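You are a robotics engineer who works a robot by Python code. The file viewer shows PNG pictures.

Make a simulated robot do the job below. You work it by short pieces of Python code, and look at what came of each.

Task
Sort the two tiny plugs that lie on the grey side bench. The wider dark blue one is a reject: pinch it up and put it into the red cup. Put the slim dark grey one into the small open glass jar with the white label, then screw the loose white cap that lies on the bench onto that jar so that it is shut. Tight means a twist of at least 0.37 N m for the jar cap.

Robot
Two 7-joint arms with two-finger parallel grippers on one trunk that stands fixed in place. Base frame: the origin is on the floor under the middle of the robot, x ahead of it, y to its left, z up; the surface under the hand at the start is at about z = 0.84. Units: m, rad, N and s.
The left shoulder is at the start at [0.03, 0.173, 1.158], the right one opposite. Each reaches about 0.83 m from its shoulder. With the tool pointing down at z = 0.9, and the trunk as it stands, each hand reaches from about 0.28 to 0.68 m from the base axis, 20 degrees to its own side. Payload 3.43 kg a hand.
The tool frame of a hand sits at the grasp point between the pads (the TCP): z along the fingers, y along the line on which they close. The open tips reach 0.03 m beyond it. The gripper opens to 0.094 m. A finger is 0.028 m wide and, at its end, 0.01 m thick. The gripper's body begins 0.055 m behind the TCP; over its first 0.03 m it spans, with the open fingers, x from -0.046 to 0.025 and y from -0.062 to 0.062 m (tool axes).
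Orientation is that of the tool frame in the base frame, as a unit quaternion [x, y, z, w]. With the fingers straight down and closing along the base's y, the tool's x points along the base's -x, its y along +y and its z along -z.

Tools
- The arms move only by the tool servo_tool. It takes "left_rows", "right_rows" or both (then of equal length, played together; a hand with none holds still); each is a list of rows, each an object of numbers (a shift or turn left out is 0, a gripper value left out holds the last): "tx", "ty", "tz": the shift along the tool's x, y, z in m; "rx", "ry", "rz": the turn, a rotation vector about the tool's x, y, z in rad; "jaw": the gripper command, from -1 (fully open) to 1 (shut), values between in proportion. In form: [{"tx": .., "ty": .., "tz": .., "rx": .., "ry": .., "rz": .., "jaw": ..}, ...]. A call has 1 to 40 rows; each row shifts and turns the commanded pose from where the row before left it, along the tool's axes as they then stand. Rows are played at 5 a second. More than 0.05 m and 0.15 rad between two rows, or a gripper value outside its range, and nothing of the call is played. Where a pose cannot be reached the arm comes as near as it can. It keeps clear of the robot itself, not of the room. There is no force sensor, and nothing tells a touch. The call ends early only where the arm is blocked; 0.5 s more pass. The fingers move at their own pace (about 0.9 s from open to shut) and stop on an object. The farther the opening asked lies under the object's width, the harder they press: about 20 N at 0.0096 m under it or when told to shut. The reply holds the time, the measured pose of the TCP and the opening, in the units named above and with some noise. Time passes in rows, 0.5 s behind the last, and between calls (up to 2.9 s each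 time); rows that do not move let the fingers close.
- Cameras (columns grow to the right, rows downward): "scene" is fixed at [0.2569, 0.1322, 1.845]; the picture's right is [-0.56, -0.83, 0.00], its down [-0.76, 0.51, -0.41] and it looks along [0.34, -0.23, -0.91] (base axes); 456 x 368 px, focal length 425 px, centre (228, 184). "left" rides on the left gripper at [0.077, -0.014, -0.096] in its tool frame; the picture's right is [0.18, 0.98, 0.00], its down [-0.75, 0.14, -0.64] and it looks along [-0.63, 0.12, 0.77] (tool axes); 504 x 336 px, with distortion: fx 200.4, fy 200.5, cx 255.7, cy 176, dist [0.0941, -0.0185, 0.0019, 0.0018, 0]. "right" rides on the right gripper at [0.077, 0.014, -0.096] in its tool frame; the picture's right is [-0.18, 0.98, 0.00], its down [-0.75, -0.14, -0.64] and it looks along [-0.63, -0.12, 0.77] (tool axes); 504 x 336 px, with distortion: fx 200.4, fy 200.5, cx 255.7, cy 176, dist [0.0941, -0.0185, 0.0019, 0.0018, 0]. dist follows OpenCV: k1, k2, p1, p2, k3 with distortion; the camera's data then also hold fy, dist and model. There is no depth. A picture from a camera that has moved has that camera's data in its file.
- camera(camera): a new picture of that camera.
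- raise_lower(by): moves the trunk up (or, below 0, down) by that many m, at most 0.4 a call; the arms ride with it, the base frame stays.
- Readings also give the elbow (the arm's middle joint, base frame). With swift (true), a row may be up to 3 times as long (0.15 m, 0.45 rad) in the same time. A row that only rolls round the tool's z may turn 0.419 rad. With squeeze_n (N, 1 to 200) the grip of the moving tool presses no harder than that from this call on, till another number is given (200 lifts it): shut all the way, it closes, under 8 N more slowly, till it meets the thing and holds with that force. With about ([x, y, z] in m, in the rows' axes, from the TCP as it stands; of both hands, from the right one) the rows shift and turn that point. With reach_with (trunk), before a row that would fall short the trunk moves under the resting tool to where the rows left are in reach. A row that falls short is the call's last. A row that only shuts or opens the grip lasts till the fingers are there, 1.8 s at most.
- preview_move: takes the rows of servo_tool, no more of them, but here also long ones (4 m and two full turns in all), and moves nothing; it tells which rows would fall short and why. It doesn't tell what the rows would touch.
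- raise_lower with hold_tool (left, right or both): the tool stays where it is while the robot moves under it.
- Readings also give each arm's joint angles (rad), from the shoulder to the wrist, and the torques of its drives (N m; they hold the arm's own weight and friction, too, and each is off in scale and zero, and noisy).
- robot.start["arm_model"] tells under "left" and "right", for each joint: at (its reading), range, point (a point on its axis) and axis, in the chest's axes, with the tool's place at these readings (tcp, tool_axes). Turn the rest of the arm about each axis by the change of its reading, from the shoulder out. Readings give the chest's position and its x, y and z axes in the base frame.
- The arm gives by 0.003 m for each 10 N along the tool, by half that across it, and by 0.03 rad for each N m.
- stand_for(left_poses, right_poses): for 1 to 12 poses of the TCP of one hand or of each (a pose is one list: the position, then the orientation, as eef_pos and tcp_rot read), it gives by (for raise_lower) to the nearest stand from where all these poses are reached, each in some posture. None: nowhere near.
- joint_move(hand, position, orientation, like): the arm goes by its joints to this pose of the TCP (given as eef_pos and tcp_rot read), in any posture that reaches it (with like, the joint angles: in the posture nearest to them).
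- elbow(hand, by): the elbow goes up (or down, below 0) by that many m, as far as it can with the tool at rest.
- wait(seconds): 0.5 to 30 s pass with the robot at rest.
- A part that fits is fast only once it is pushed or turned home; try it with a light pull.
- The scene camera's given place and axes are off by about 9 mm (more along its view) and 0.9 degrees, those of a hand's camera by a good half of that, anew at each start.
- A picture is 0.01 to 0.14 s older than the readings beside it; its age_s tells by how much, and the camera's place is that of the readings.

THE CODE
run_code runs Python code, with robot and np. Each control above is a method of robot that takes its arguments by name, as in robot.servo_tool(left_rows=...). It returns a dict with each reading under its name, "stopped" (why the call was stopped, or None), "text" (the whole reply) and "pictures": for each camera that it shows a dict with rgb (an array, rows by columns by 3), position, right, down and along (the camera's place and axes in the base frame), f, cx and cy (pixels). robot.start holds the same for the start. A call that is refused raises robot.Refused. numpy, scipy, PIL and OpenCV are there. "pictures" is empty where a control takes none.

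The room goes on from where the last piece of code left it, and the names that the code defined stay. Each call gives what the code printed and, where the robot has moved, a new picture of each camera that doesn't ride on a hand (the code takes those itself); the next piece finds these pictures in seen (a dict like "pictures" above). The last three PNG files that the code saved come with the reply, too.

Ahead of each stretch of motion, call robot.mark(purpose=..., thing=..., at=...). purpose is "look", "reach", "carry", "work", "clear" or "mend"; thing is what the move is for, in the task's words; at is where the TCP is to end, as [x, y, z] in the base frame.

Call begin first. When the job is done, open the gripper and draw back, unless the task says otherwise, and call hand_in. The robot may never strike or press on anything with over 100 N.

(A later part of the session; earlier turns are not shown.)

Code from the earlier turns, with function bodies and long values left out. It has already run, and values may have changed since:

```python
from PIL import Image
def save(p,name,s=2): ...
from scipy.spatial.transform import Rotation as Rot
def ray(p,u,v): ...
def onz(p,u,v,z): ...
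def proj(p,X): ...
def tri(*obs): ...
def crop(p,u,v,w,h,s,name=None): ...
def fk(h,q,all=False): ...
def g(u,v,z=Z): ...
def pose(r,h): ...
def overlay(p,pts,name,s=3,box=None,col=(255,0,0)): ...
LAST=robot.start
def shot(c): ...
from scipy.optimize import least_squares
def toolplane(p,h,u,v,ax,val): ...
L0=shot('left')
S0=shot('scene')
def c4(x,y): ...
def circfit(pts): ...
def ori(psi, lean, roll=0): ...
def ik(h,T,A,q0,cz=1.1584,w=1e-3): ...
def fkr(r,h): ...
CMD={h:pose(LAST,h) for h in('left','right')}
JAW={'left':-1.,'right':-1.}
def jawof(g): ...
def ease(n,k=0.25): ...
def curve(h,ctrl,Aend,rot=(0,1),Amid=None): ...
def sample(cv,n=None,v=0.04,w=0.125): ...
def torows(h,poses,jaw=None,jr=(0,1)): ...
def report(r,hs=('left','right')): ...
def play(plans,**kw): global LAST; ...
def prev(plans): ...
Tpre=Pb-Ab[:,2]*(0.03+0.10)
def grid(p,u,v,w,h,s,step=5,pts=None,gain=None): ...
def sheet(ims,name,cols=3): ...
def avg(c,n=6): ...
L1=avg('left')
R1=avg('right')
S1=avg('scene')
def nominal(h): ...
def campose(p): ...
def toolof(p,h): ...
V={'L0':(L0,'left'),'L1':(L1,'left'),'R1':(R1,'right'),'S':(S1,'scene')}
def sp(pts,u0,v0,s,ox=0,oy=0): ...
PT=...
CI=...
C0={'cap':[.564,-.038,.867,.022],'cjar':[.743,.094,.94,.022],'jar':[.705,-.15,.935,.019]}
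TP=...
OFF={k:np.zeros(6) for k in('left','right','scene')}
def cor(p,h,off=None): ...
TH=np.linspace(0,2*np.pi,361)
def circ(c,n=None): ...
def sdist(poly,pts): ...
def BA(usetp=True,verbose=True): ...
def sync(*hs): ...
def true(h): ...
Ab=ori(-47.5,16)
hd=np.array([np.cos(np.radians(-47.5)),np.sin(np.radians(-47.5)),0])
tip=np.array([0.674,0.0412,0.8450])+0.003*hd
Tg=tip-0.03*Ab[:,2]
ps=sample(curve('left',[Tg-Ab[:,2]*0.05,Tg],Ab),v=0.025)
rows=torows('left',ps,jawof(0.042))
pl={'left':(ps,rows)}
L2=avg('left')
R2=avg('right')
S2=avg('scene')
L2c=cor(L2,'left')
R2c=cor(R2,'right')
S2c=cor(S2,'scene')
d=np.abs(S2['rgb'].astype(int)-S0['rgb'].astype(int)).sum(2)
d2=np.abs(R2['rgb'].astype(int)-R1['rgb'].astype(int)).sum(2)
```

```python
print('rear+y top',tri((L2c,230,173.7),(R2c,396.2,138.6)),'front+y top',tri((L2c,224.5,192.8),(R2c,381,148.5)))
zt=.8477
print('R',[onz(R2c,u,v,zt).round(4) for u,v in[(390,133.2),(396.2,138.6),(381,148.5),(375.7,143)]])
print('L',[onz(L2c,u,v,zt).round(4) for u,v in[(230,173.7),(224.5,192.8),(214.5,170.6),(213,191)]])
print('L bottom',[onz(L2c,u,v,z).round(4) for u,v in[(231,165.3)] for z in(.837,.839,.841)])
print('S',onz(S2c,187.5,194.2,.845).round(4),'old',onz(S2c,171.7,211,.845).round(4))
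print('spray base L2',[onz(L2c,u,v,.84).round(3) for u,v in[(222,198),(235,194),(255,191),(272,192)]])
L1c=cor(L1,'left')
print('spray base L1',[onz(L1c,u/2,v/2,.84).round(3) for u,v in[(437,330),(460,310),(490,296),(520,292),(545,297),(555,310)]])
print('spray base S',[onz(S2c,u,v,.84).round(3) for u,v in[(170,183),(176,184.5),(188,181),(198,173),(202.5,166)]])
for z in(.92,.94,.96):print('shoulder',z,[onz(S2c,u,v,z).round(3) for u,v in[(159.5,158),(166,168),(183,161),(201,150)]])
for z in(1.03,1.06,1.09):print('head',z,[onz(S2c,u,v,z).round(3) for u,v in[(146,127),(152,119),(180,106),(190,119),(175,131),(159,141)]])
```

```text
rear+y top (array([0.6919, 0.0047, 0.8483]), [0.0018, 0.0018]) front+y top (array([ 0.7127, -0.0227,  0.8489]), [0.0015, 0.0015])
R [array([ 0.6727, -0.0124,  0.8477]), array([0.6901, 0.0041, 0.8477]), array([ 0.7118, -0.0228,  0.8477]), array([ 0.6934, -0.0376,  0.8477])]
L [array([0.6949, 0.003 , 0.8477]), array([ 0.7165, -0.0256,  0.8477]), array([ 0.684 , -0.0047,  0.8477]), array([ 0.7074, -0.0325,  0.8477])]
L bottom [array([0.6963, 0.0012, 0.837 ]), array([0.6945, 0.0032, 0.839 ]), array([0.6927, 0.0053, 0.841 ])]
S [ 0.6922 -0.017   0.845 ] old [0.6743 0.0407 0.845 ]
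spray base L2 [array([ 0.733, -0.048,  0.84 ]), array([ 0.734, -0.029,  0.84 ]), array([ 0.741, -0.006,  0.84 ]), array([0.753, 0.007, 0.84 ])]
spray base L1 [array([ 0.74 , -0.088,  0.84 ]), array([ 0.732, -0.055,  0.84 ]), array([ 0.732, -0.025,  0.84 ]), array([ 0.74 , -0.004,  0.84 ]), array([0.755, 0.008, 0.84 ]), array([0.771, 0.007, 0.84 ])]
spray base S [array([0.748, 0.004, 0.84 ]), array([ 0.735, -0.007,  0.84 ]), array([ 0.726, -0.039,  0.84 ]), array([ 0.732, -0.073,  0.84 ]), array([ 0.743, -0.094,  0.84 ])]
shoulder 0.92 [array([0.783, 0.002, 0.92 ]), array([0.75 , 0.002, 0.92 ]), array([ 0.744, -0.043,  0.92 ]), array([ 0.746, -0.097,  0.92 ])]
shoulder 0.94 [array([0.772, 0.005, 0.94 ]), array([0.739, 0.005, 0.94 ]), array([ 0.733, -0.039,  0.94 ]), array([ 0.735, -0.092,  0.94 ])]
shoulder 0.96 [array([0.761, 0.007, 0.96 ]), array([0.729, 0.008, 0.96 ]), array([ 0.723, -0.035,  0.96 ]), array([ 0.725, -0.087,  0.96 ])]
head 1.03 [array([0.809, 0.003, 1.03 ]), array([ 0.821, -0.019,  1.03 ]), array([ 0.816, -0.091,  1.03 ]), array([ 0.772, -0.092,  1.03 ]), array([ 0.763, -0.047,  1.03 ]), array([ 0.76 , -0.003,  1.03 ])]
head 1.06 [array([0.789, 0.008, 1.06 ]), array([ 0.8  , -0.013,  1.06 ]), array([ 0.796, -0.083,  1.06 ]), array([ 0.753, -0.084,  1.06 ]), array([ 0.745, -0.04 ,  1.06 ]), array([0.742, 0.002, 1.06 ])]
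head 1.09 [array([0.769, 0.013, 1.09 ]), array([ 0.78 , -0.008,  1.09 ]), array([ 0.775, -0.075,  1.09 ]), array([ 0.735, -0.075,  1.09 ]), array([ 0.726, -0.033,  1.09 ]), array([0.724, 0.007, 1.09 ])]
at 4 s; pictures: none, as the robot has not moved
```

```python
sync('left')
Ab=ori(-51,30);hd=np.array([np.cos(np.radians(-51)),np.sin(np.radians(-51)),0])
corner=np.array([0.6933,-0.0163,0.8408])-0.009*hd
Tg=corner-Ab@np.array([0.014,0,0.03])
T0=CMD['left'][0]
cv=curve('left',[T0+[-0.006,0.004,0.035],Tg-Ab[:,2]*0.045,Tg],Ab,rot=(0.05,0.8))
ps=sample(cv,v=0.016);rows=torows('left',ps,jawof(0.037),(0.3,0.45));pl={'left':(ps,rows)}
for t,a in ps: print((t+a@[0.014,0,0.03]).round(4),(t+a@[-0.014,0.03,0.03]).round(4))
q=prev(pl)
if 'every row' in q['text']:
    robot.mark(purpose='mend',thing='wider dark blue plug',at=[float(x) for x in Tg])
    r=play(pl);true('left')
    L3=avg('left',3);R3=avg('right',3);save(L3,'left.png')
    sheet([grid(L3,250,150,120,100,7,10),grid(R3,410,135,120,100,7,10)],'crops.png')
```

```text
[0.6669 0.0498 0.847 ] [0.7071 0.0501 0.855 ]
[0.6663 0.0471 0.858 ] [0.7063 0.0472 0.8668]
[0.6679 0.0366 0.8675] [0.7077 0.0367 0.8777]
[0.6721 0.0221 0.8685] [0.7114 0.0221 0.8802]
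[0.6773 0.0089 0.8631] [0.7162 0.0089 0.8763]
[ 0.6824 -0.0014  0.854 ] [ 0.721  -0.0014  0.868 ]
[ 0.6862 -0.0074  0.8448] [ 0.7247 -0.0073  0.8588]
[ 0.6876 -0.0093  0.8408] [ 0.7262 -0.0093  0.8548]
every row is in reach
t 6.4 stopped None chest z 1.1584
left [ 0.6881 -0.0061  0.8744] err mm [2.3 1.  0.6] rot err [ 0.003  0.004 -0.001] gap 0.0373 
  q [-0.08, 1.496, 0.059, 0.623, -0.026, 0.703, -0.852] tau [-8.03, -27.28, 1.06, -3.54, 0.36, -0.3, -0.04]
left true [ 0.6853 -0.007   0.8744] err mm [-0.6  0.   0.6] rot [ 0.0001  0.0048 -0.0032]
at 6 s; pictures: scene, left.png, crops.png
```

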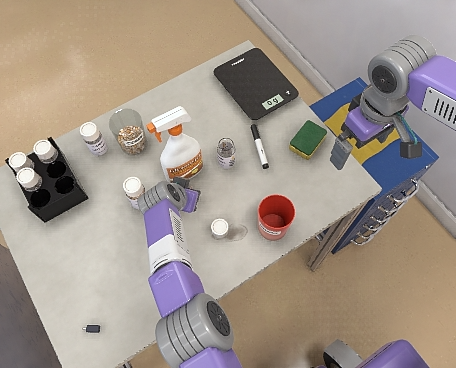

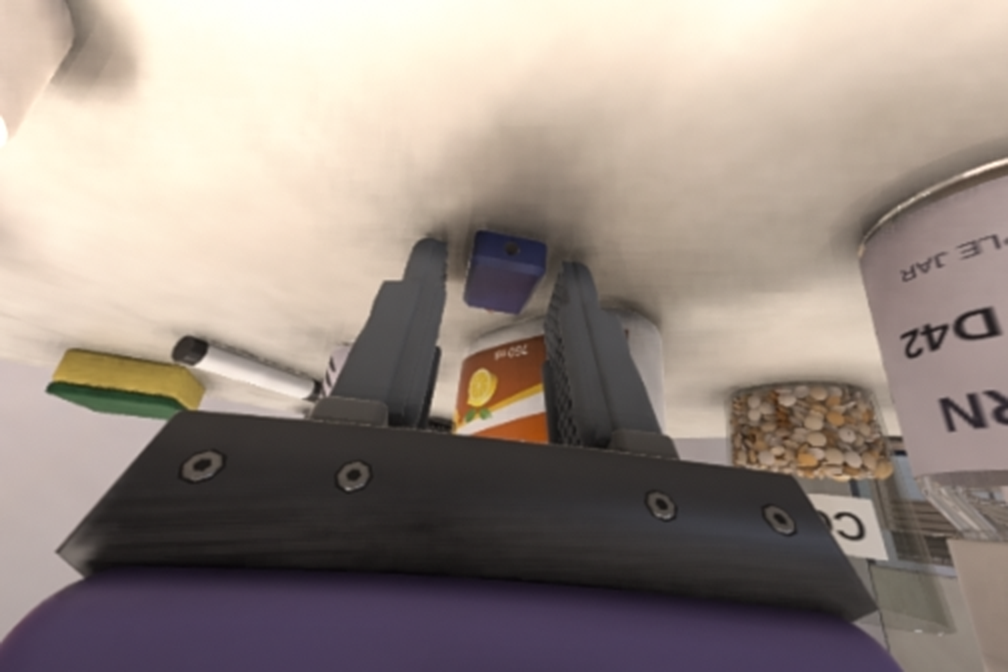

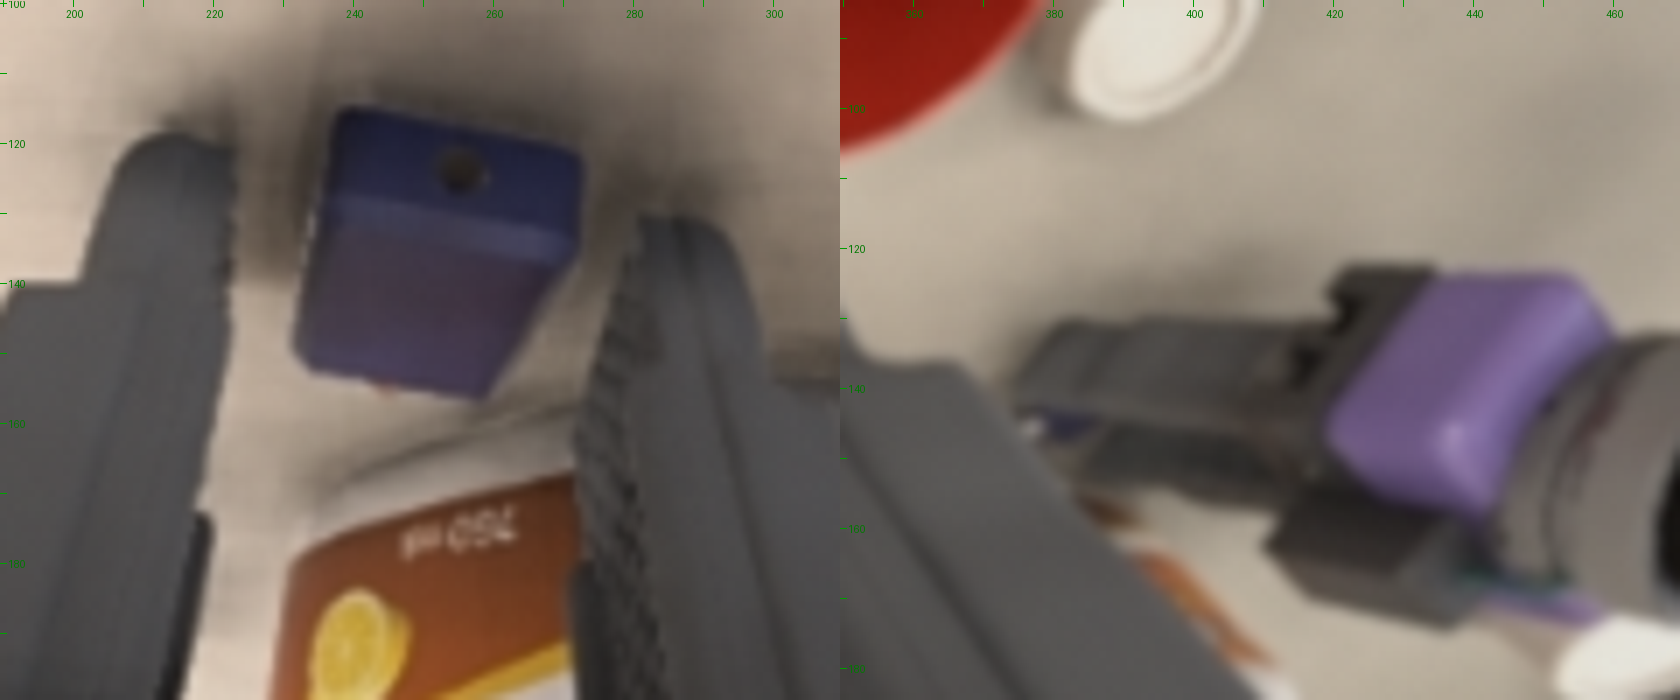

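```python
R1c=cor(R1,'right');L0c=cor(L0,'left');S1c=cor(S1,'scene')
cupR=[(x/2-.25,y/2-.25) for x,y in [(645,170),(660,205),(690,216),(740,195),(770,140),(762,100),(730,87),(690,97),(658,130)]]
cupL=[(x/2-.25,y/2-.25) for x,y in [(1,35),(20,82),(70,127),(120,147),(148,135),(152,110),(125,55),(70,14),(25,3)]]
cupS=[(x/3-.33,y/3-.33) for x,y in [(775,635),(886,637),(830,584),(832,687)]]
s=least_squares(lambda c:np.r_[sdist(proj(R1c,circ(c)),cupR),sdist(proj(L0c,circ(c)),cupL),sdist(proj(S1c,circ(c)),cupS)],[.497,-.15,.954,.042],x_scale=1e-3);CUP=s.x;print('cup',CUP.round(4),np.abs(s.fun).max())
robot.mark(purpose='reach',thing='wider dark blue plug',at=[float(x) for x in Tg])
r=play({'left':([],[{'jaw':1.0}])})
if 0.016<r['left_finger_gap']<0.026:
    sync('left');T0,A0=CMD['left']
    Ac=ori(-45,8);Tc=np.array([CUP[0],CUP[1],CUP[2]+0.003])
    cv=curve('left',[T0-A0[:,2]*0.13,[0.56,-0.08,1.07],Tc-Ac[:,2]*0.13,Tc],Ac,rot=(0.15,0.85))
    ps=sample(cv,v=0.038);rows=torows('left',ps);pl={'left':(ps,rows)}
    for t,a in ps: tp=t+a@[0,0,0.03];print(tp.round(3),round(float(np.linalg.norm(tp[:2]-CUP[:2])),3))
    q=prev(pl)
```

```text
cup [ 0.5011 -0.1473  0.9491  0.041 ] 1.6065571169702118
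t 7.1 stopped None chest z 1.1584
left [ 0.687  -0.0073  0.8736] err mm [ 1.2 -0.2 -0.2] rot err [-0.    -0.003  0.   ] gap 0.0231 
  q [-0.079, 1.484, 0.063, 0.651, -0.026, 0.682, -0.857] tau [-7.68, -26.74, 1.16, -3.55, 0.37, -0.3, -0.01]
[ 0.692 -0.016  0.855] 0.231
[ 0.685 -0.011  0.871] 0.229
[ 0.673 -0.008  0.897] 0.221
[ 0.654 -0.012  0.926] 0.205
[ 0.634 -0.021  0.953] 0.183
[ 0.613 -0.036  0.975] 0.158
[ 0.59  -0.054  0.993] 0.129
[ 0.566 -0.075  1.006] 0.098
[ 0.542 -0.098  1.012] 0.064
[ 0.519 -0.122  1.003] 0.031
[ 0.505 -0.139  0.976] 0.009
[ 0.503 -0.147  0.948] 0.002
[ 0.503 -0.149  0.93 ] 0.003
[ 0.504 -0.15   0.922] 0.004
every row is in reach
at 7 s; pictures: scene
```

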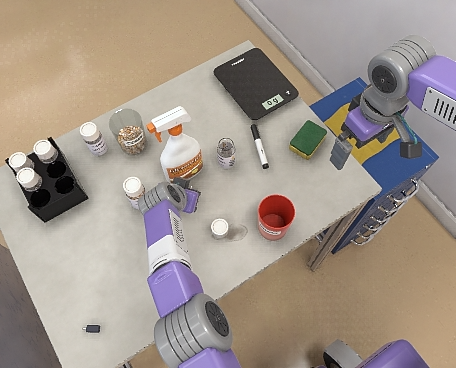

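```python
Tc=np.array([CUP[0]-0.003,CUP[1]+0.003,CUP[2]+0.003])
cv=curve('left',[T0-A0[:,2]*0.13,[0.56,-0.08,1.07],Tc-Ac[:,2]*0.13,Tc],Ac,rot=(0.15,0.85))
ps=sample(cv,v=0.036);rows=torows('left',ps);pl={'left':(ps,rows)}
robot.mark(purpose='carry',thing='wider dark blue plug',at=[float(x) for x in Tc])
r=play(pl);true('left')
L4=avg('left',3);R4=avg('right',3);save(L4,'left.png');save(R4,'right.png')
```

```text
t 10.6 stopped None chest z 1.1581
left [ 0.5004 -0.1445  0.9527] err mm [ 2.3 -0.2  0.6] rot err [-0.003  0.002 -0.001] gap 0.0231 
  q [-0.693, 1.171, -0.234, 1.278, -0.073, 0.766, -0.155] tau [-5.98, -24.66, -0.49, -3.16, 0.14, -0.21, -0.04]
left true [ 0.4985 -0.1452  0.9524] err mm [ 0.3 -0.9  0.4] rot [-0.0019  0.0039  0.0004]
at 11 s; pictures: scene, left.png, right.png
```

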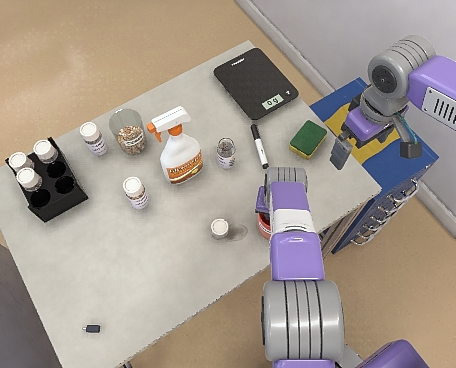

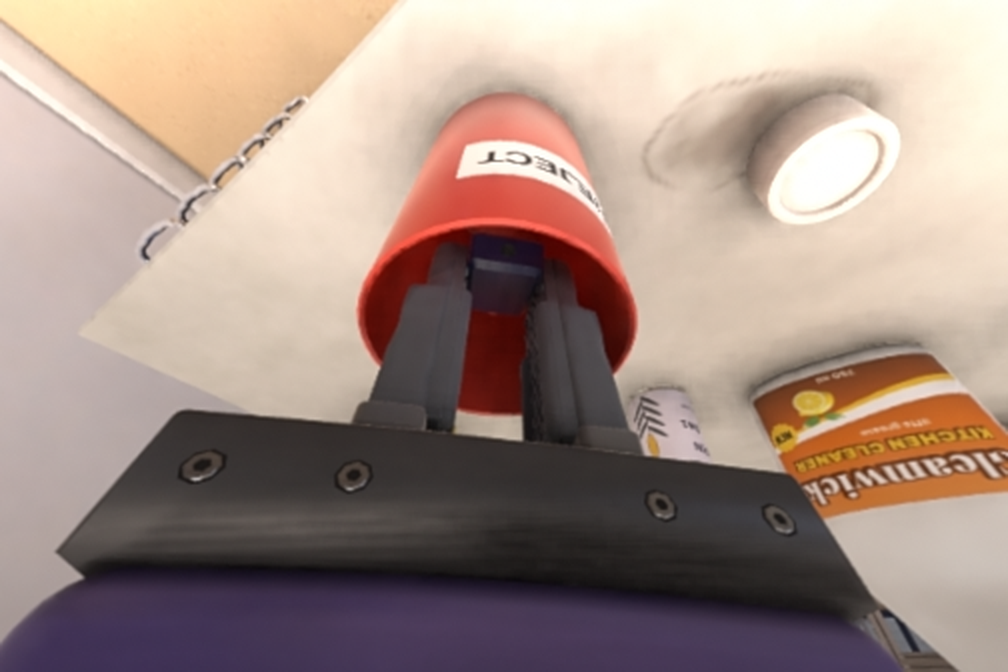

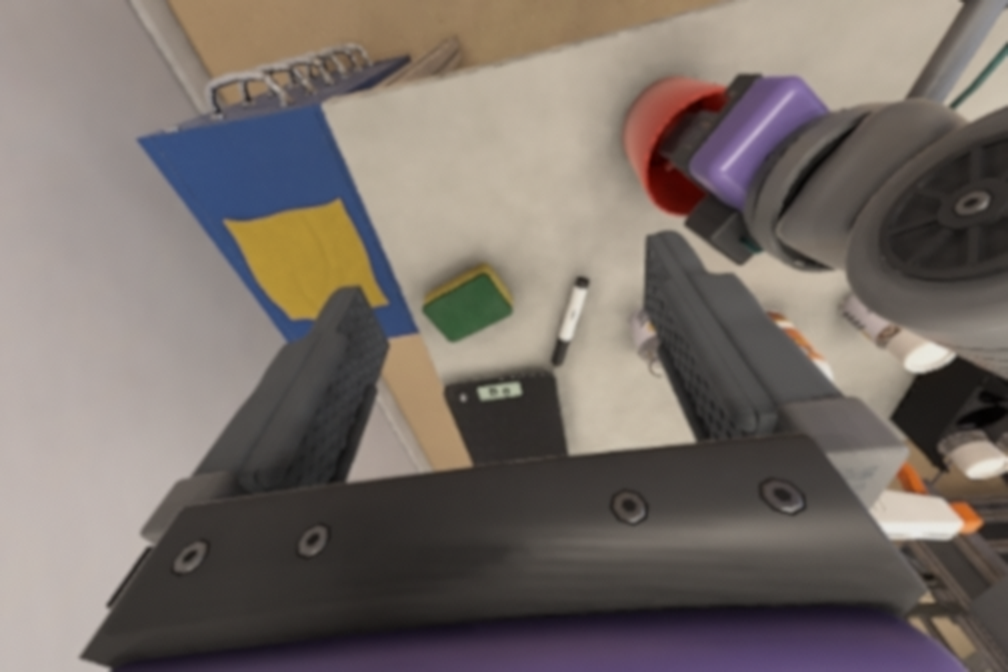

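```python
for uv in [(805,100),(690,310),(815,212),(870,150),(900,140),(735,355),(885,315),(965,255),(880,215)]:
    print(uv,[onz(L0c,uv[0]/2,uv[1]/2,z).round(2).tolist() for z in(.84,1.0)])
L4c=cor(L4,'left')
print('jar base L4',[onz(L4c,u/2,v/2,.8395).round(4) for u,v in[(633,394),(660,386),(690,392)]])
JAR=np.array([0.7207,-0.154])
AR=ori(40,78,180);TRg=np.array([*JAR,0.8395+0.052])-0.016*AR[:,2];TRp=TRg-0.085*AR[:,2]+[0,0,0.005]
q0=np.array(LAST['right_joint angles'])
for seed in ([0.5,1.3,0.4,1.3,1.5,0.6,0.3],[0.3,1.2,0.1,1.3,1.5,0.8,0.3]):
    q1,e=ik('right',TRp,AR,np.array(seed));print(q1.round(2),e)
for s in np.linspace(0,1,9):
    T,A,pts,ax=fk('right',q0+(q1-q0)*s,True);print((T+[0,0,1.158]).round(3),A[:,2].round(2),A[:,0].round(2),(pts[5]+[0,0,1.158]).round(3))
print('grey',[onz(L0c,303+(x-480)/8-.5,67+y/8-.5,0.847).round(4) for x,y in [(680,232),(722,198),(778,265),(737,303),(772,308)]],onz(S2c,92.6,328.2,.845))
```

```text
(805, 100) [[0.43, 0.42, 0.84], [0.42, 0.32, 1.0]]
(690, 310) [[0.67, 0.43, 0.84], [0.57, 0.33, 1.0]]
(815, 212) [[0.52, 0.5, 0.84], [0.48, 0.38, 1.0]]
(870, 150) [[0.46, 0.51, 0.84], [0.44, 0.38, 1.0]]
(900, 140) [[0.45, 0.53, 0.84], [0.43, 0.4, 1.0]]
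(735, 355) [[0.73, 0.53, 0.84], [0.62, 0.39, 1.0]]
(885, 315) [[0.63, 0.68, 0.84], [0.55, 0.49, 1.0]]
(965, 255) [[0.54, 0.7, 0.84], [0.49, 0.5, 1.0]]
(880, 215) [[0.51, 0.57, 0.84], [0.47, 0.42, 1.0]]
jar base L4 [array([ 0.7019, -0.1653,  0.8395]), array([ 0.7031, -0.144 ,  0.8395]), array([ 0.7228, -0.1276,  0.8395])]
[0.67 1.21 0.35 1.33 1.45 0.73 0.4 ] 1.9306634820786486e-06
[0.53 1.18 0.11 1.33 1.63 0.87 0.4 ] 9.410430226697606e-07
[ 0.465 -0.286  1.178] [ 0.  0. -1.] [-1.  0. -0.] [ 0.465 -0.286  1.383]
[ 0.48  -0.243  1.138] [-0.04  0.26 -0.96] [-0.99  0.13  0.08] [ 0.488 -0.296  1.336]
[ 0.498 -0.206  1.108] [-0.04  0.5  -0.87] [-0.94  0.27  0.2 ] [ 0.506 -0.307  1.286]
[ 0.521 -0.177  1.084] [ 0.02  0.69 -0.73] [-0.85  0.39  0.35] [ 0.518 -0.318  1.233]
[ 0.548 -0.16   1.062] [ 0.12  0.81 -0.57] [-0.71  0.47  0.52] [ 0.524 -0.327  1.179]
[ 0.578 -0.157  1.038] [ 0.26  0.87 -0.42] [-0.52  0.49  0.7 ] [ 0.524 -0.335  1.124]
[ 0.607 -0.167  1.008] [ 0.43  0.85 -0.3 ] [-0.3   0.44  0.85] [ 0.519 -0.342  1.068]
[ 0.631 -0.188  0.968] [ 0.6   0.77 -0.22] [-0.06  0.32  0.94] [ 0.508 -0.345  1.014]
[ 0.645 -0.218  0.917] [ 0.75  0.63 -0.21] [0.16 0.13 0.98] [ 0.491 -0.346  0.96 ]
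grey [array([0.5235, 0.3182, 0.847 ]), array([0.5136, 0.3254, 0.847 ]), array([0.5277, 0.348 , 0.847 ]), array([0.5391, 0.3416, 0.847 ]), array([0.5389, 0.3517, 0.847 ])] [0.5265614  0.33339734 0.845     ]
at 11 s; pictures: none, as the robot has not moved
```

```python
sync('left','right')
def pad(h,poses,before,total):
    return [CMD[h]]*before+poses+[poses[-1]]*(total-before-len(poses))
def jcurve(h,q0,q1,Tend,Aend):
    t=np.linspace(0,1,201);F=[fk(h,q0+(q1-q0)*s) for s in t];T0,A0=CMD[h]
    d0=T0-F[0][0];d1=Tend-F[-1][0];r0=Rot.from_matrix(F[0][1].T@A0).as_rotvec();r1=Rot.from_matrix(F[-1][1].T@Aend).as_rotvec()
    X=np.array([f[0]+d0*(1-s)+d1*s for f,s in zip(F,t)]);Rs=Rot.from_matrix(np.array([f[1] for f in F]))*Rot.from_rotvec(r0*(1-t[:,None])+r1*t[:,None])
    return X,Rs
q1,e=ik('right',TRp,AR,np.array([0.67,1.21,0.35,1.33,1.45,0.73,0.4]))
psR=sample(jcurve('right',np.array(LAST['right_joint angles']),q1,TRp,AR),w=0.14)
Ag=ori(57.2,2);hg=np.array([np.cos(np.radians(57.2)),np.sin(np.radians(57.2)),0])
Tgg=np.array([0.526,0.3333,0.841])-0.001*hg-Ag@[0.014,0,0.03];Tgp=Tgg+[0,0,0.06]
T0,A0=CMD['left']
cv=curve('left',[T0-A0[:,2]*0.19,[0.49,0.0,1.06],Tgp+[-0.01,-0.02,0.13],Tgp],Ag,rot=(0.12,0.92))
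N=len(psR)+4
psL=sample(cv,n=N-3);psL=pad('left',psL,0,N);psR=pad('right',psR,4,N)
JAW['left']=jawof(0.032)
pl={'left':(psL,torows('left',psL)),'right':(psR,torows('right',psR,jawof(0.076),(0.5,0.65)))}
print(N)
for (t,a),(t2,a2) in zip(psL,psR): print((t+a@[0,0,.03]).round(3),t2.round(3))
print(max(np.linalg.norm([r['rx'],r['ry'],r['rz']]) for h in pl for r in pl[h][1]),max(np.linalg.norm([r['tx'],r['ty'],r['tz']]) for h in pl for r in pl[h][1]))
q=prev(pl)
```

```text
29
[ 0.501 -0.147  0.928] [ 0.465 -0.286  1.178]
[ 0.5   -0.146  0.939] [ 0.465 -0.286  1.178]
[ 0.498 -0.143  0.955] [ 0.465 -0.286  1.178]
[ 0.496 -0.137  0.977] [ 0.465 -0.286  1.178]
[ 0.494 -0.124  1.   ] [ 0.467 -0.282  1.175]
[ 0.493 -0.102  1.022] [ 0.47  -0.275  1.168]
[ 0.493 -0.072  1.034] [ 0.474 -0.266  1.158]
[ 0.495 -0.041  1.04 ] [ 0.48  -0.253  1.146]
[ 0.496 -0.012  1.041] [ 0.487 -0.238  1.132]
[0.498 0.015 1.04 ] [ 0.495 -0.221  1.118]
[0.5   0.041 1.038] [ 0.505 -0.206  1.105]
[0.502 0.066 1.035] [ 0.515 -0.192  1.093]
[0.504 0.09  1.032] [ 0.525 -0.181  1.082]
[0.506 0.115 1.027] [ 0.536 -0.172  1.073]
[0.508 0.139 1.022] [ 0.547 -0.165  1.064]
[0.511 0.163 1.017] [ 0.558 -0.16   1.055]
[0.513 0.188 1.01 ] [ 0.569 -0.158  1.045]
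[0.515 0.215 1.002] [ 0.581 -0.158  1.036]
[0.518 0.243 0.992] [ 0.592 -0.16   1.026]
[0.522 0.272 0.979] [ 0.602 -0.164  1.015]
[0.525 0.298 0.964] [ 0.612 -0.169  1.003]
[0.528 0.318 0.948] [ 0.621 -0.176  0.989]
[0.53  0.332 0.932] [ 0.629 -0.184  0.975]
[0.532 0.34  0.918] [ 0.635 -0.193  0.96 ]
[0.533 0.343 0.907] [ 0.639 -0.201  0.947]
[0.533 0.344 0.901] [ 0.642 -0.207  0.935]
[0.533 0.344 0.901] [ 0.644 -0.212  0.927]
[0.533 0.344 0.901] [ 0.645 -0.216  0.921]
[0.533 0.344 0.901] [ 0.645 -0.218  0.917]
0.13498997870540072 0.03216375031053829
every row is in reach
at 11 s; pictures: scene
```

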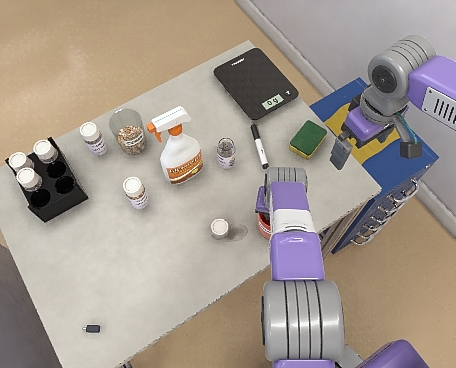

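```python
robot.mark(purpose='clear',thing='wider dark blue plug',at=[float(x) for x in CMD['left'][0]])
r=play({'left':([],[{'jaw':jawof(0.032)}])})
L5=shot('left');save(L5,'rel.png',1)
a=L5['rgb'][120:150,240:265].reshape(-1,3).mean(0);print(a)
if a[0]>a[2]+10:
    robot.mark(purpose='reach',thing='slim dark grey plug (left hand), small open glass jar (right hand)',at=[float(x) for x in Tgp])
    r=play(pl);true('left');true('right')
    L5=avg('left',4);R5=avg('right',4);S5=avg('scene',4);save(L5,'left.png');save(R5,'right.png');save(S5,'scene.png',3)
```

```text
t 11.3 stopped None chest z 1.1581
left [ 0.5003 -0.1446  0.9526] err mm [1.8 0.6 0.2] rot err [-0.004 -0.     0.003] gap 0.0317 
  q [-0.693, 1.171, -0.234, 1.278, -0.073, 0.766, -0.155] tau [-5.69, -24.32, -0.5, -3.13, 0.13, -0.18, -0.06]
[73.572       5.71733333  2.892     ]
t 17.9 stopped None chest z 1.1584
left [0.535  0.3449 0.9297] err mm [ 2.5  1.6 -1.8] rot err [0.003 0.005 0.001] gap 0.0317 
  q [-0.077, 0.97, -0.689, 1.354, 0.284, 0.812, 0.494] tau [-6.36, -22.28, -2.59, -2.87, 0.12, -0.12, -0.05]
right [ 0.646  -0.2163  0.9161] err mm [ 1.   1.2 -1.4] rot err [0.003 0.001 0.002] gap 0.0765 
  q [0.773, 1.255, 0.52, 1.33, 1.288, 0.62, 0.443] tau [-6.35, -16.33, 6.47, -2.41, 0.31, 1.07, 0.08]
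left true [0.5344 0.3458 0.9287] err mm [ 1.9  2.5 -2.7] rot [0.0044 0.0044 0.0026]
right true [ 0.6452 -0.2186  0.9166] err mm [ 0.2 -1.1 -0.9] rot [-0.0004  0.0035  0.0022]
at 18 s; pictures: scene, left.png, right.png, scene.png
```

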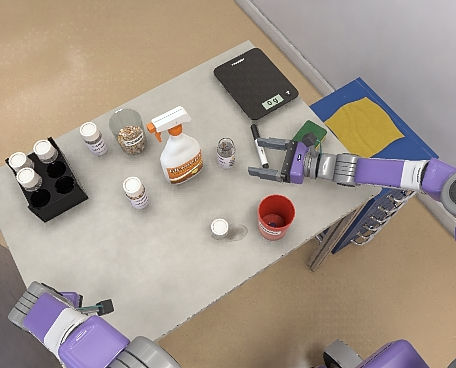

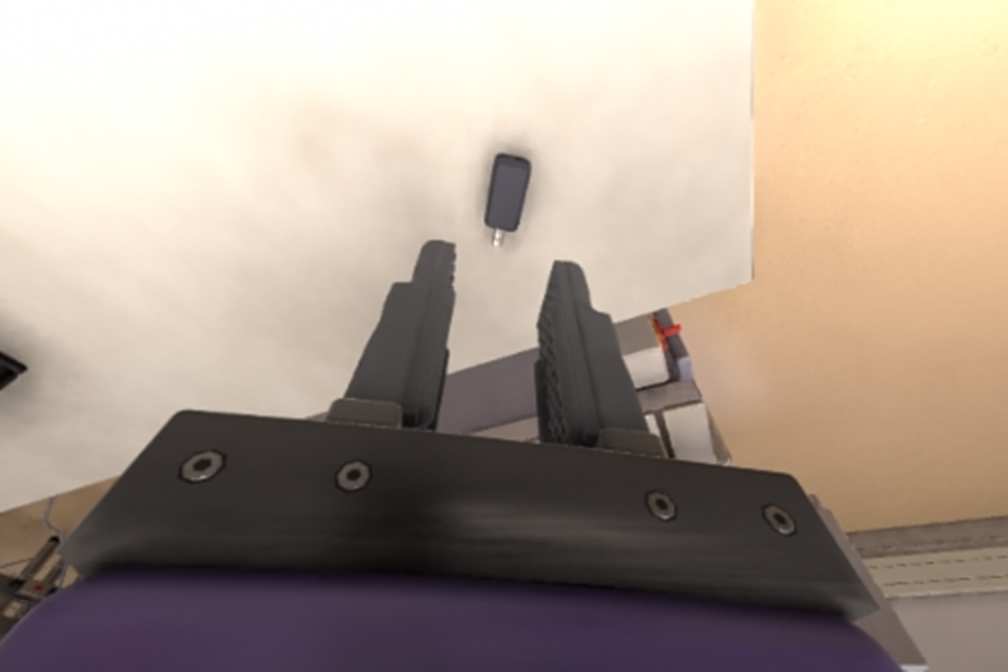

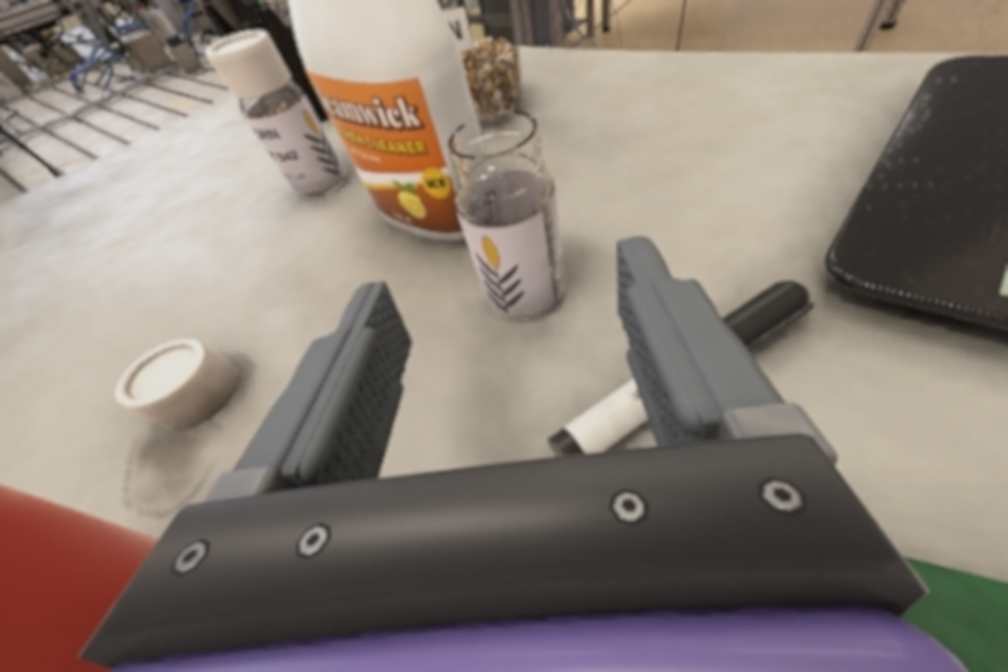

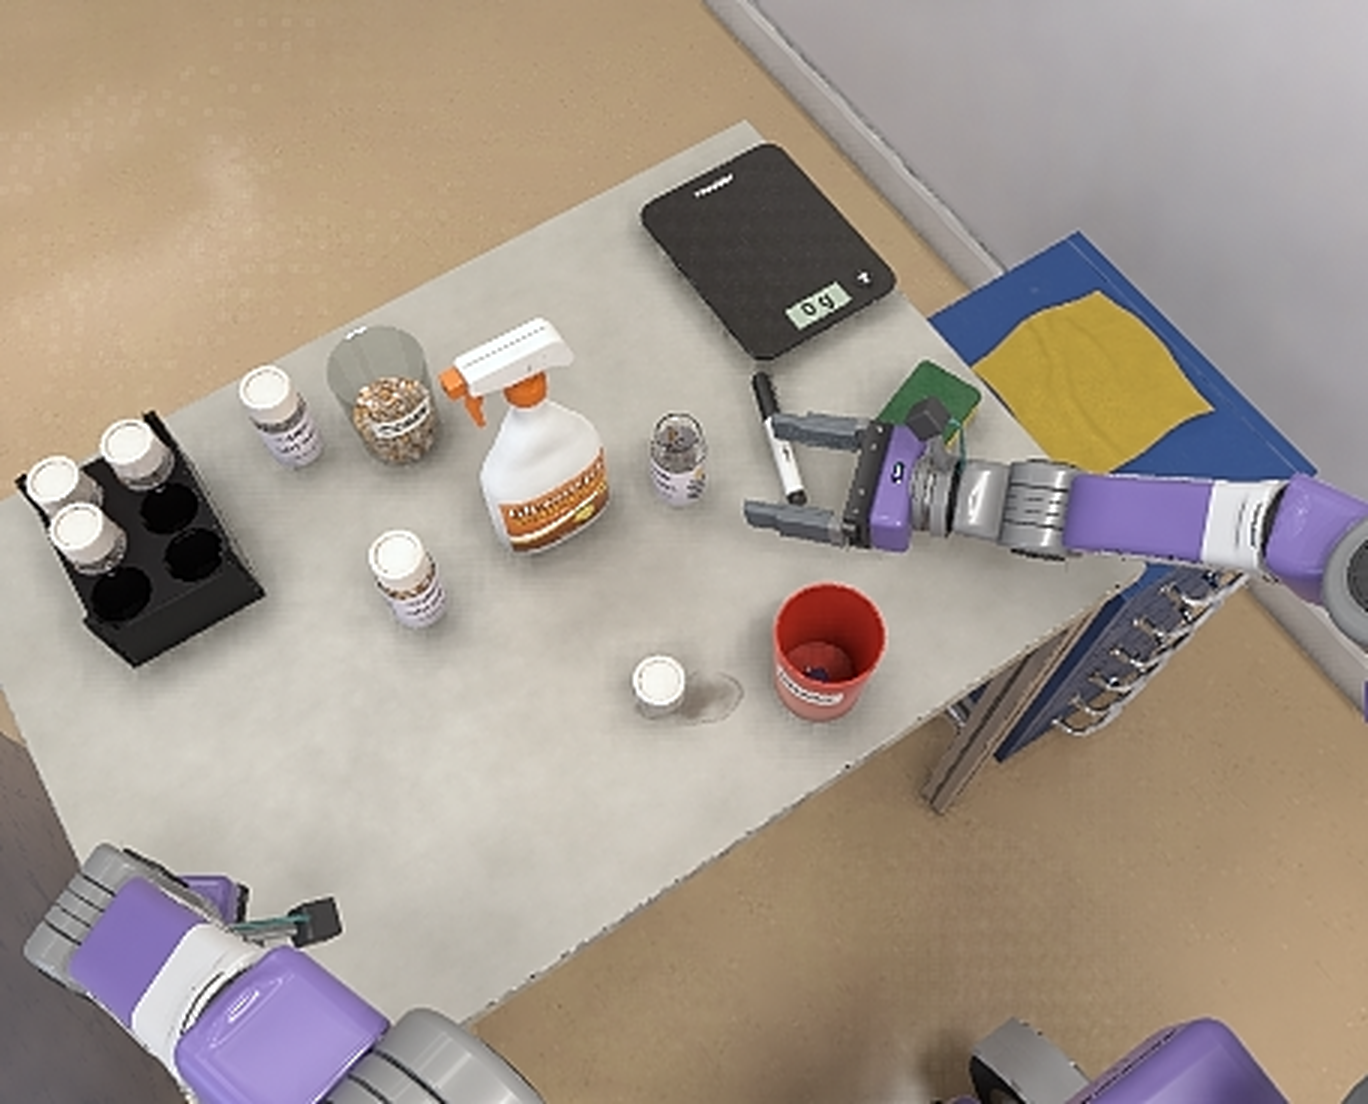

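```python
def H(T,A): M=np.eye(4);M[:3,:3]=A;M[:3,3]=T;return M
inv=np.linalg.inv
C=H(*toolof(L0,'left'))
seq=[(pose(robot.start,'left'),(Tpre,ori(-46,16)),L1),(toolof(L1,'left'),([0.67044023,0.0450848,0.87383785],ori(-47.5,16)),L2),(toolof(L2,'left'),(Tg,ori(-51,30)),L3),(toolof(L3,'left'),(Tc,Ac),L4),(toolof(L4,'left'),(Tgp,Ag),L5)]
for a,b,p in seq:
    C=C@inv(H(*a))@H(*b);Tt=H(*toolof(p,'left'))
    print(((Tt-C)[:3,3]*1e3).round(1),Rot.from_matrix((inv(C)@Tt)[:3,:3]).as_rotvec().round(4))
sheet([grid(L5,254,100,60,60,11),grid(R5,250,85,70,70,9),grid(R5,255,140,70,70,9),grid(R5,88,190,70,70,9),grid(R5,122,35,60,60,11),grid(L4,415,80,90,90,7,gain=(120,255))],'crops.png')
```

```text
[-1.  -0.7 -1. ] [ 0.0016  0.0061 -0.0041]
[-1.1  0.3  0.1] [ 0.0005 -0.0003  0.0004]
[-1.7  0.4  0.7] [ 0.0006  0.0045 -0.0029]
[-0.7 -1.1  1.6] [-0.0007  0.0085 -0.002 ]
[0.1 1.6 1.8] [-0.0039  0.0021  0.0008]
at 18 s; pictures: crops.png
```

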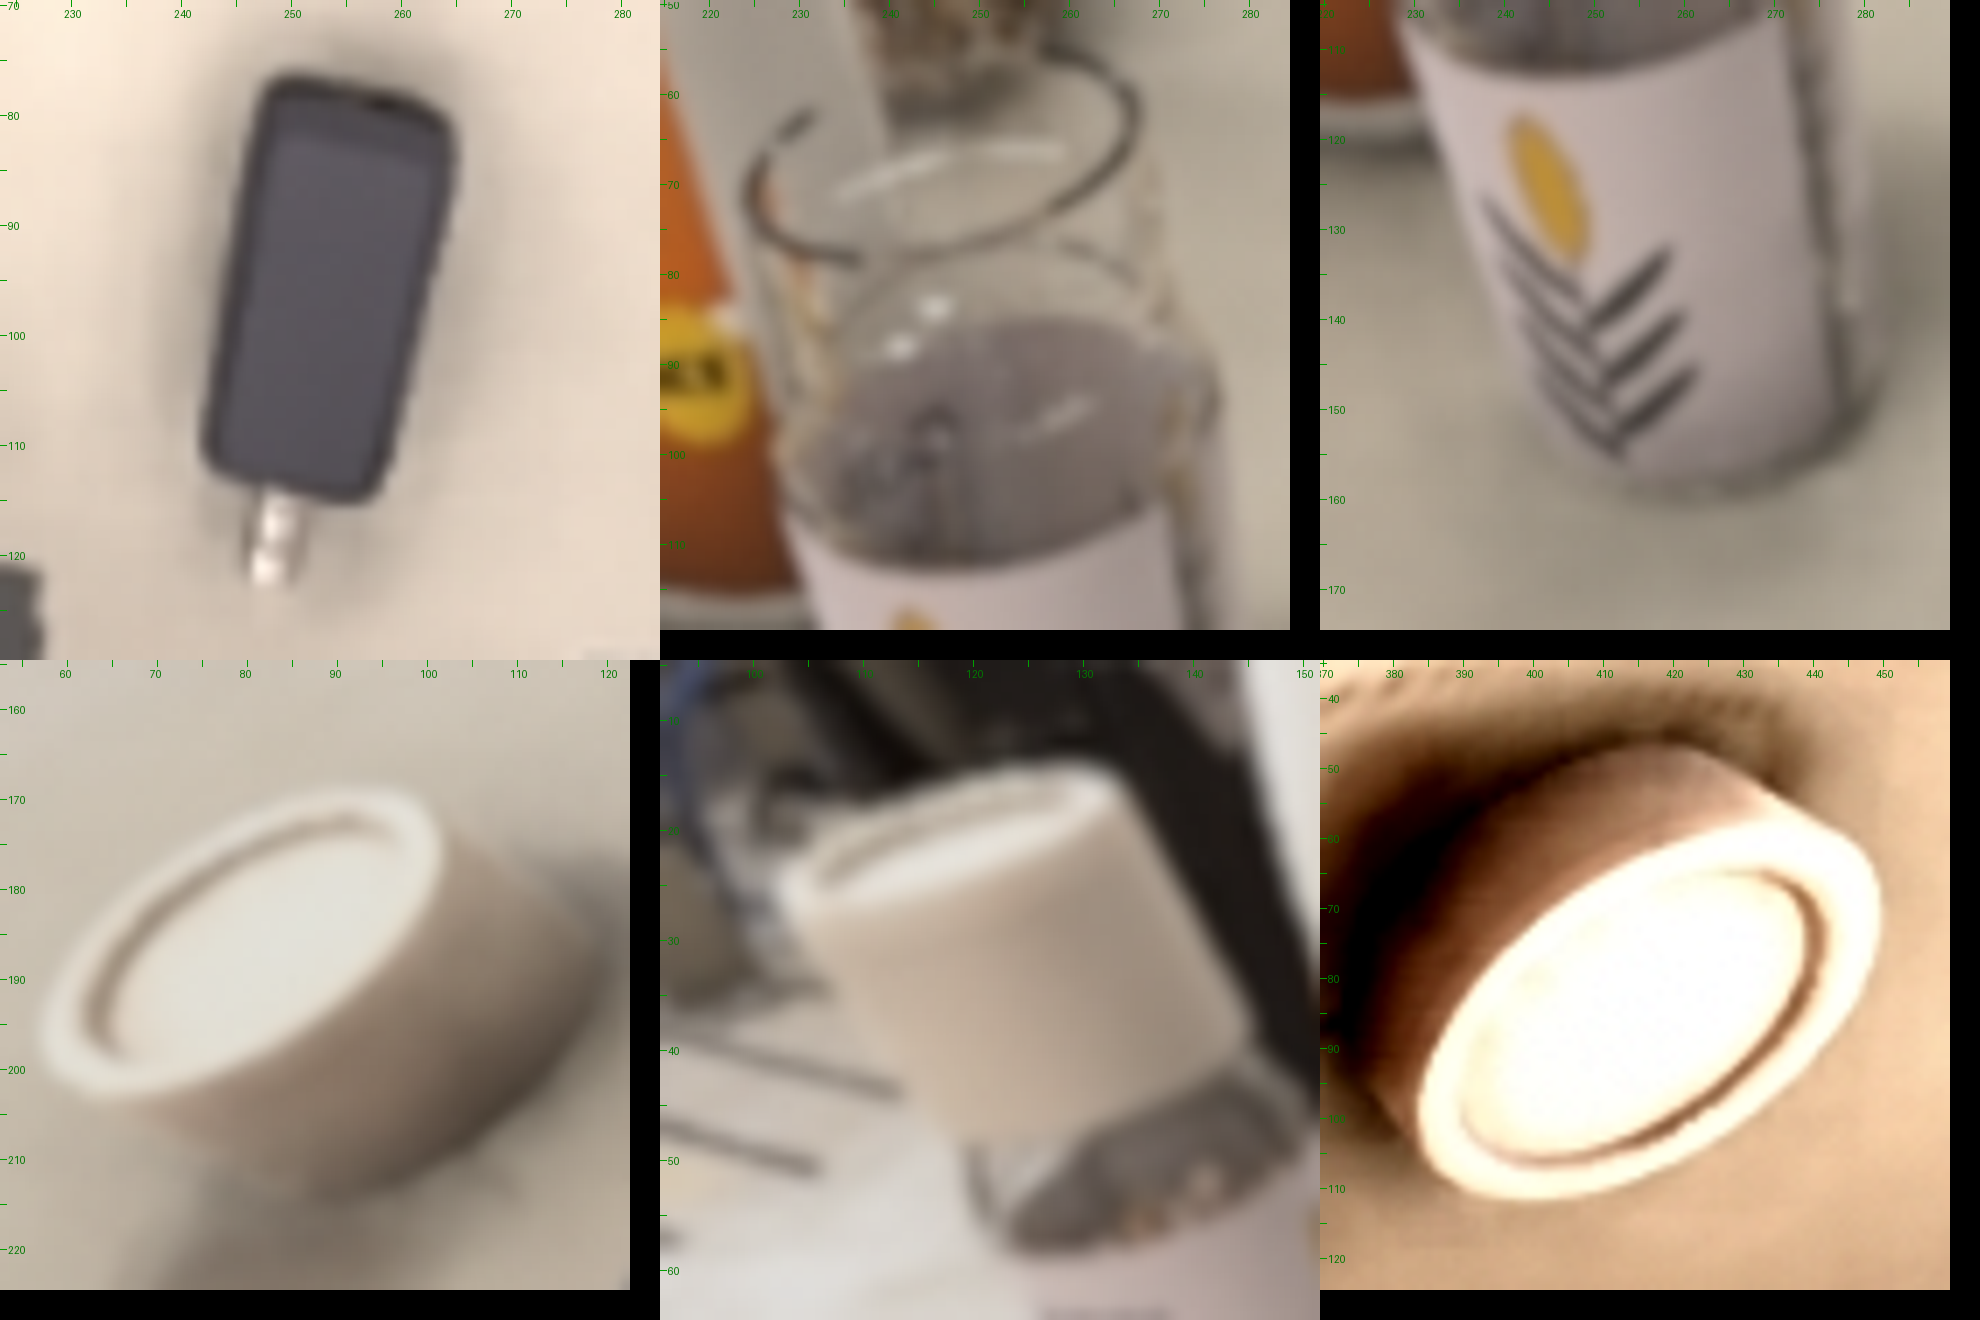

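```python
CMD['left']=(C[:3,3]+np.array([-.0005,0,.0007]),C[:3,:3])
V.update({'L4':(L4,'left'),'L5':(L5,'left'),'R5':(R5,'right')})
PT['grey']['L5']=(253.3,96.6)
PT['mk']['R5']=(281,220)
CI['cap']['R5']=sp([(40,1030),(55,1080),(110,1103),(220,1077),(330,1005),(410,920),(443,845),(420,800),(355,787),(260,812),(150,880),(75,960)],53,155,9,0,660)
CI['cap']['L4']=sp([(1418,1110),(1450,1175),(1530,1200),(1650,1170),(1780,1080),(1860,985),(1881,905),(1850,840),(1770,818),(1660,845),(1540,920),(1450,1020)],370,35,7,1320,660)
CI['cjar']['R5']=sp([(780,885),(815,912),(920,900),(1040,855),(1115,800),(1105,768),(1040,760),(930,785),(830,835)],92,5,11,660,660)
CI['jar']['R5']=sp([(750,195),(765,155),(805,118),(765,238),(840,260),(950,250),(1060,205),(1120,155),(1133,112),(1105,72),(1050,53)],215,50,9,660,0)
o=BA(True)
L5c=cor(L5,'left');R5c=cor(R5,'right');L4c=cor(L4,'left')
print([onz(L5c,u,v,.846).round(4) for u,v in[(247.3,76.8),(265.7,80),(258,116.2),(241.3,112.3),(247.5,123)]])
print('jar base',[onz(R5c,u,v,.8395).round(4) for u,v in sp([(1590,480),(1650,505),(1730,500),(1830,460),(1880,395)],220,105,9,1320,0)])
```

```text
left [ 4.1  1.8  3.8 -5.4 -2.9  9.5] +- [0.5 0.6 0.7 1.8 1.4 1.3]
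right [ 2.  -0.8  3.7 -6.8  5.5 -3. ] +- [0.8 0.7 0.8 2.2 1.5 1.9]
scene [ -2.5  -3.6 -13.2  15.6 -10.8  -2.5] +- [4.7 5.  4.4 4.7 4.4 3.4]
b0 [0.6556 0.0458 0.8476] [0.9 0.7 1.4]
b1 [0.671  0.0614 0.8489] [0.9 0.7 1.4]
b2 [0.6938 0.0372 0.8502] [1.1 0.8 1.4]
b3 [0.6768 0.0218 0.8497] [1.  0.8 1.4]
mk [ 0.6502 -0.229   0.8502] [1.1 1.  1.8]
sp0 [ 0.6627 -0.3183  0.865 ] [1.6 2.4 2.3]
sp1 [ 0.6042 -0.34    0.8695] [1.3 2.5 2.1]
grey [0.5293 0.3382 0.8389] [ 2.   3.5 10.4]
cap [ 0.5683 -0.0338  0.8646  0.0215] [0.4 0.5 0.7 0.1]
cjar [0.7466 0.0953 0.9418 0.0218] [0.9 0.6 0.7 0.3]
jar [ 0.7226 -0.1537  0.9324  0.0181] [0.9 0.8 0.7 0.3]
cost 52.96372926576868 [('prior left', 1.9), ('prior scene', 1.7), ('mk R5', 2.0), ('cap L1', 3.1), ('cap L0', 1.7), ('cjar R5', 2.1), ('tp R1', 1.6)]
[array([0.5265, 0.3201, 0.846 ]), array([0.5137, 0.328 , 0.846 ]), array([0.5311, 0.3538, 0.846 ]), array([0.5436, 0.3446, 0.846 ]), array([0.5428, 0.3562, 0.846 ])]
jar base [array([ 0.7012, -0.151 ,  0.8395]), array([ 0.7017, -0.1607,  0.8395]), array([ 0.7073, -0.1693,  0.8395]), array([ 0.719 , -0.1767,  0.8395]), array([ 0.7315, -0.176 ,  0.8395])]
at 18 s; pictures: none, as the robot has not moved
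```

```python
Ag=ori(55.5,2);hg=np.array([np.cos(np.radians(55.5)),np.sin(np.radians(55.5)),0])
Tgg=np.array([0.5287,0.3366,0.8410])-0.001*hg-Ag@[0.014,0,0.03]
ps=sample(curve('left',[Tgg+[0,0,0.03],Tgg],Ag),v=0.016);pl={'left':(ps,torows('left',ps))};print(len(ps))
robot.mark(purpose='reach',thing='slim dark grey plug',at=[float(x) for x in Tgg])
r=play(pl);T,A=true('left');print('corner',T+A@[.014,0,.03])
L6=avg('left',3)
sheet([grid(L6,250,130,120,100,8,10)],'crops.png')
```

```text
5
t 19.2 stopped None chest z 1.1584
left [0.5374 0.3464 0.8735] err mm [ 1.9 -0.   2. ] rot err [-0.005 -0.002  0.004] gap 0.0317 
  q [-0.007, 1.086, -0.644, 1.302, 0.298, 0.737, 0.463] tau [-6.3, -23.13, -2.31, -2.77, 0.14, -0.16, 0.0]
left true [0.5362 0.3459 0.8722] err mm [ 0.7 -0.5  0.7] rot [-0.006  -0.0002  0.0039]
corner [0.52866591 0.33537473 0.84167773]
at 19 s; pictures: scene, crops.png
```

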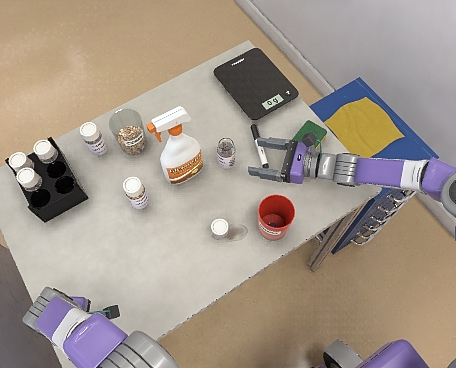

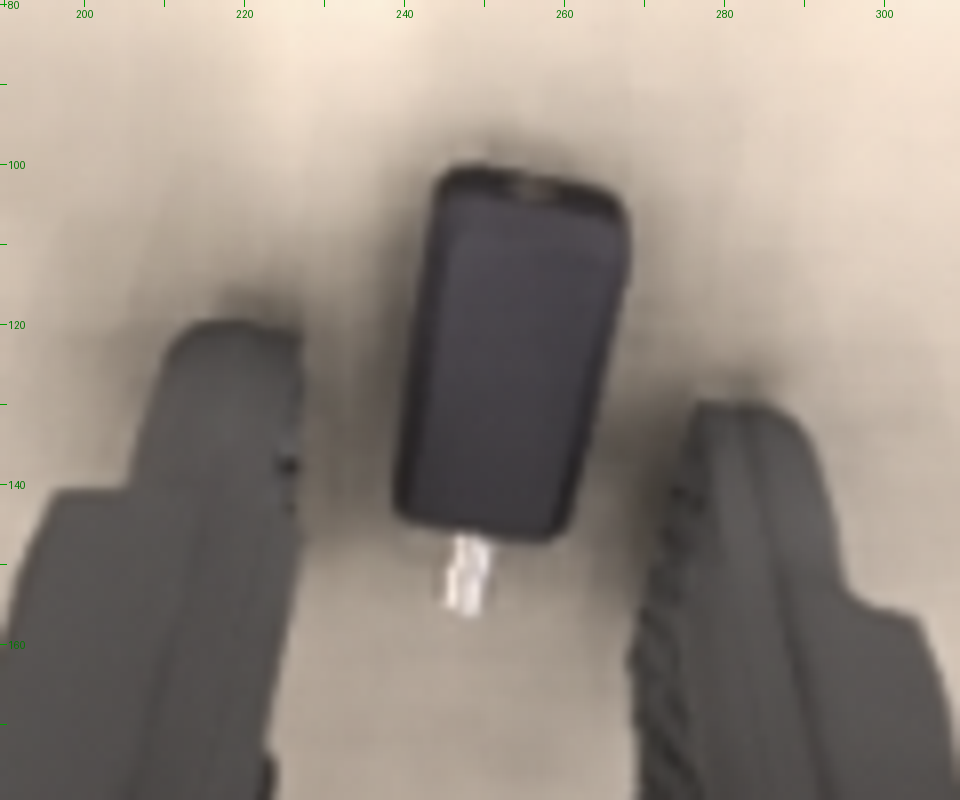

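```python
L6c=cor(L6,'left')
print('front top mid',tri((L5c,249.6,114.2),(L6c,249,146.3)),'tip',tri((L5c,247.5,123),(L6c,247.3,156.3)),'rear',tri((L5c,256.5,77.7),(L6c,256.5,100.8)))
T,A=CMD['left'];ps=[(T+[0,0,-0.0008],A)];rows=torows('left',ps,1.0)+[{'jaw':1.0}]
r=play({'left':(ps,rows)});true('left')
L7=avg('left',3);sheet([grid(L7,250,130,120,100,8,10)],'crops.png')
```

```text
front top mid (array([0.5396, 0.353 , 0.8364]), [0.0002, 0.0002]) tip (array([0.5449, 0.3603, 0.837 ]), [0.0, 0.0]) rear (array([0.5233, 0.3309, 0.8181]), [0.0002, 0.0002])
t 20.4 stopped None chest z 1.1584
left [0.5373 0.3463 0.8735] err mm [ 1.8 -0.1  2.8] rot err [-0.005 -0.002  0.004] gap 0.0149 
  q [-0.007, 1.086, -0.644, 1.302, 0.298, 0.737, 0.463] tau [-6.51, -23.17, -2.58, -2.75, 0.11, -0.11, -0.04]
left true [0.5361 0.3458 0.8723] err mm [ 0.6 -0.6  1.6] rot [-0.0061 -0.0003  0.0037]
at 20 s; pictures: scene, crops.png
```

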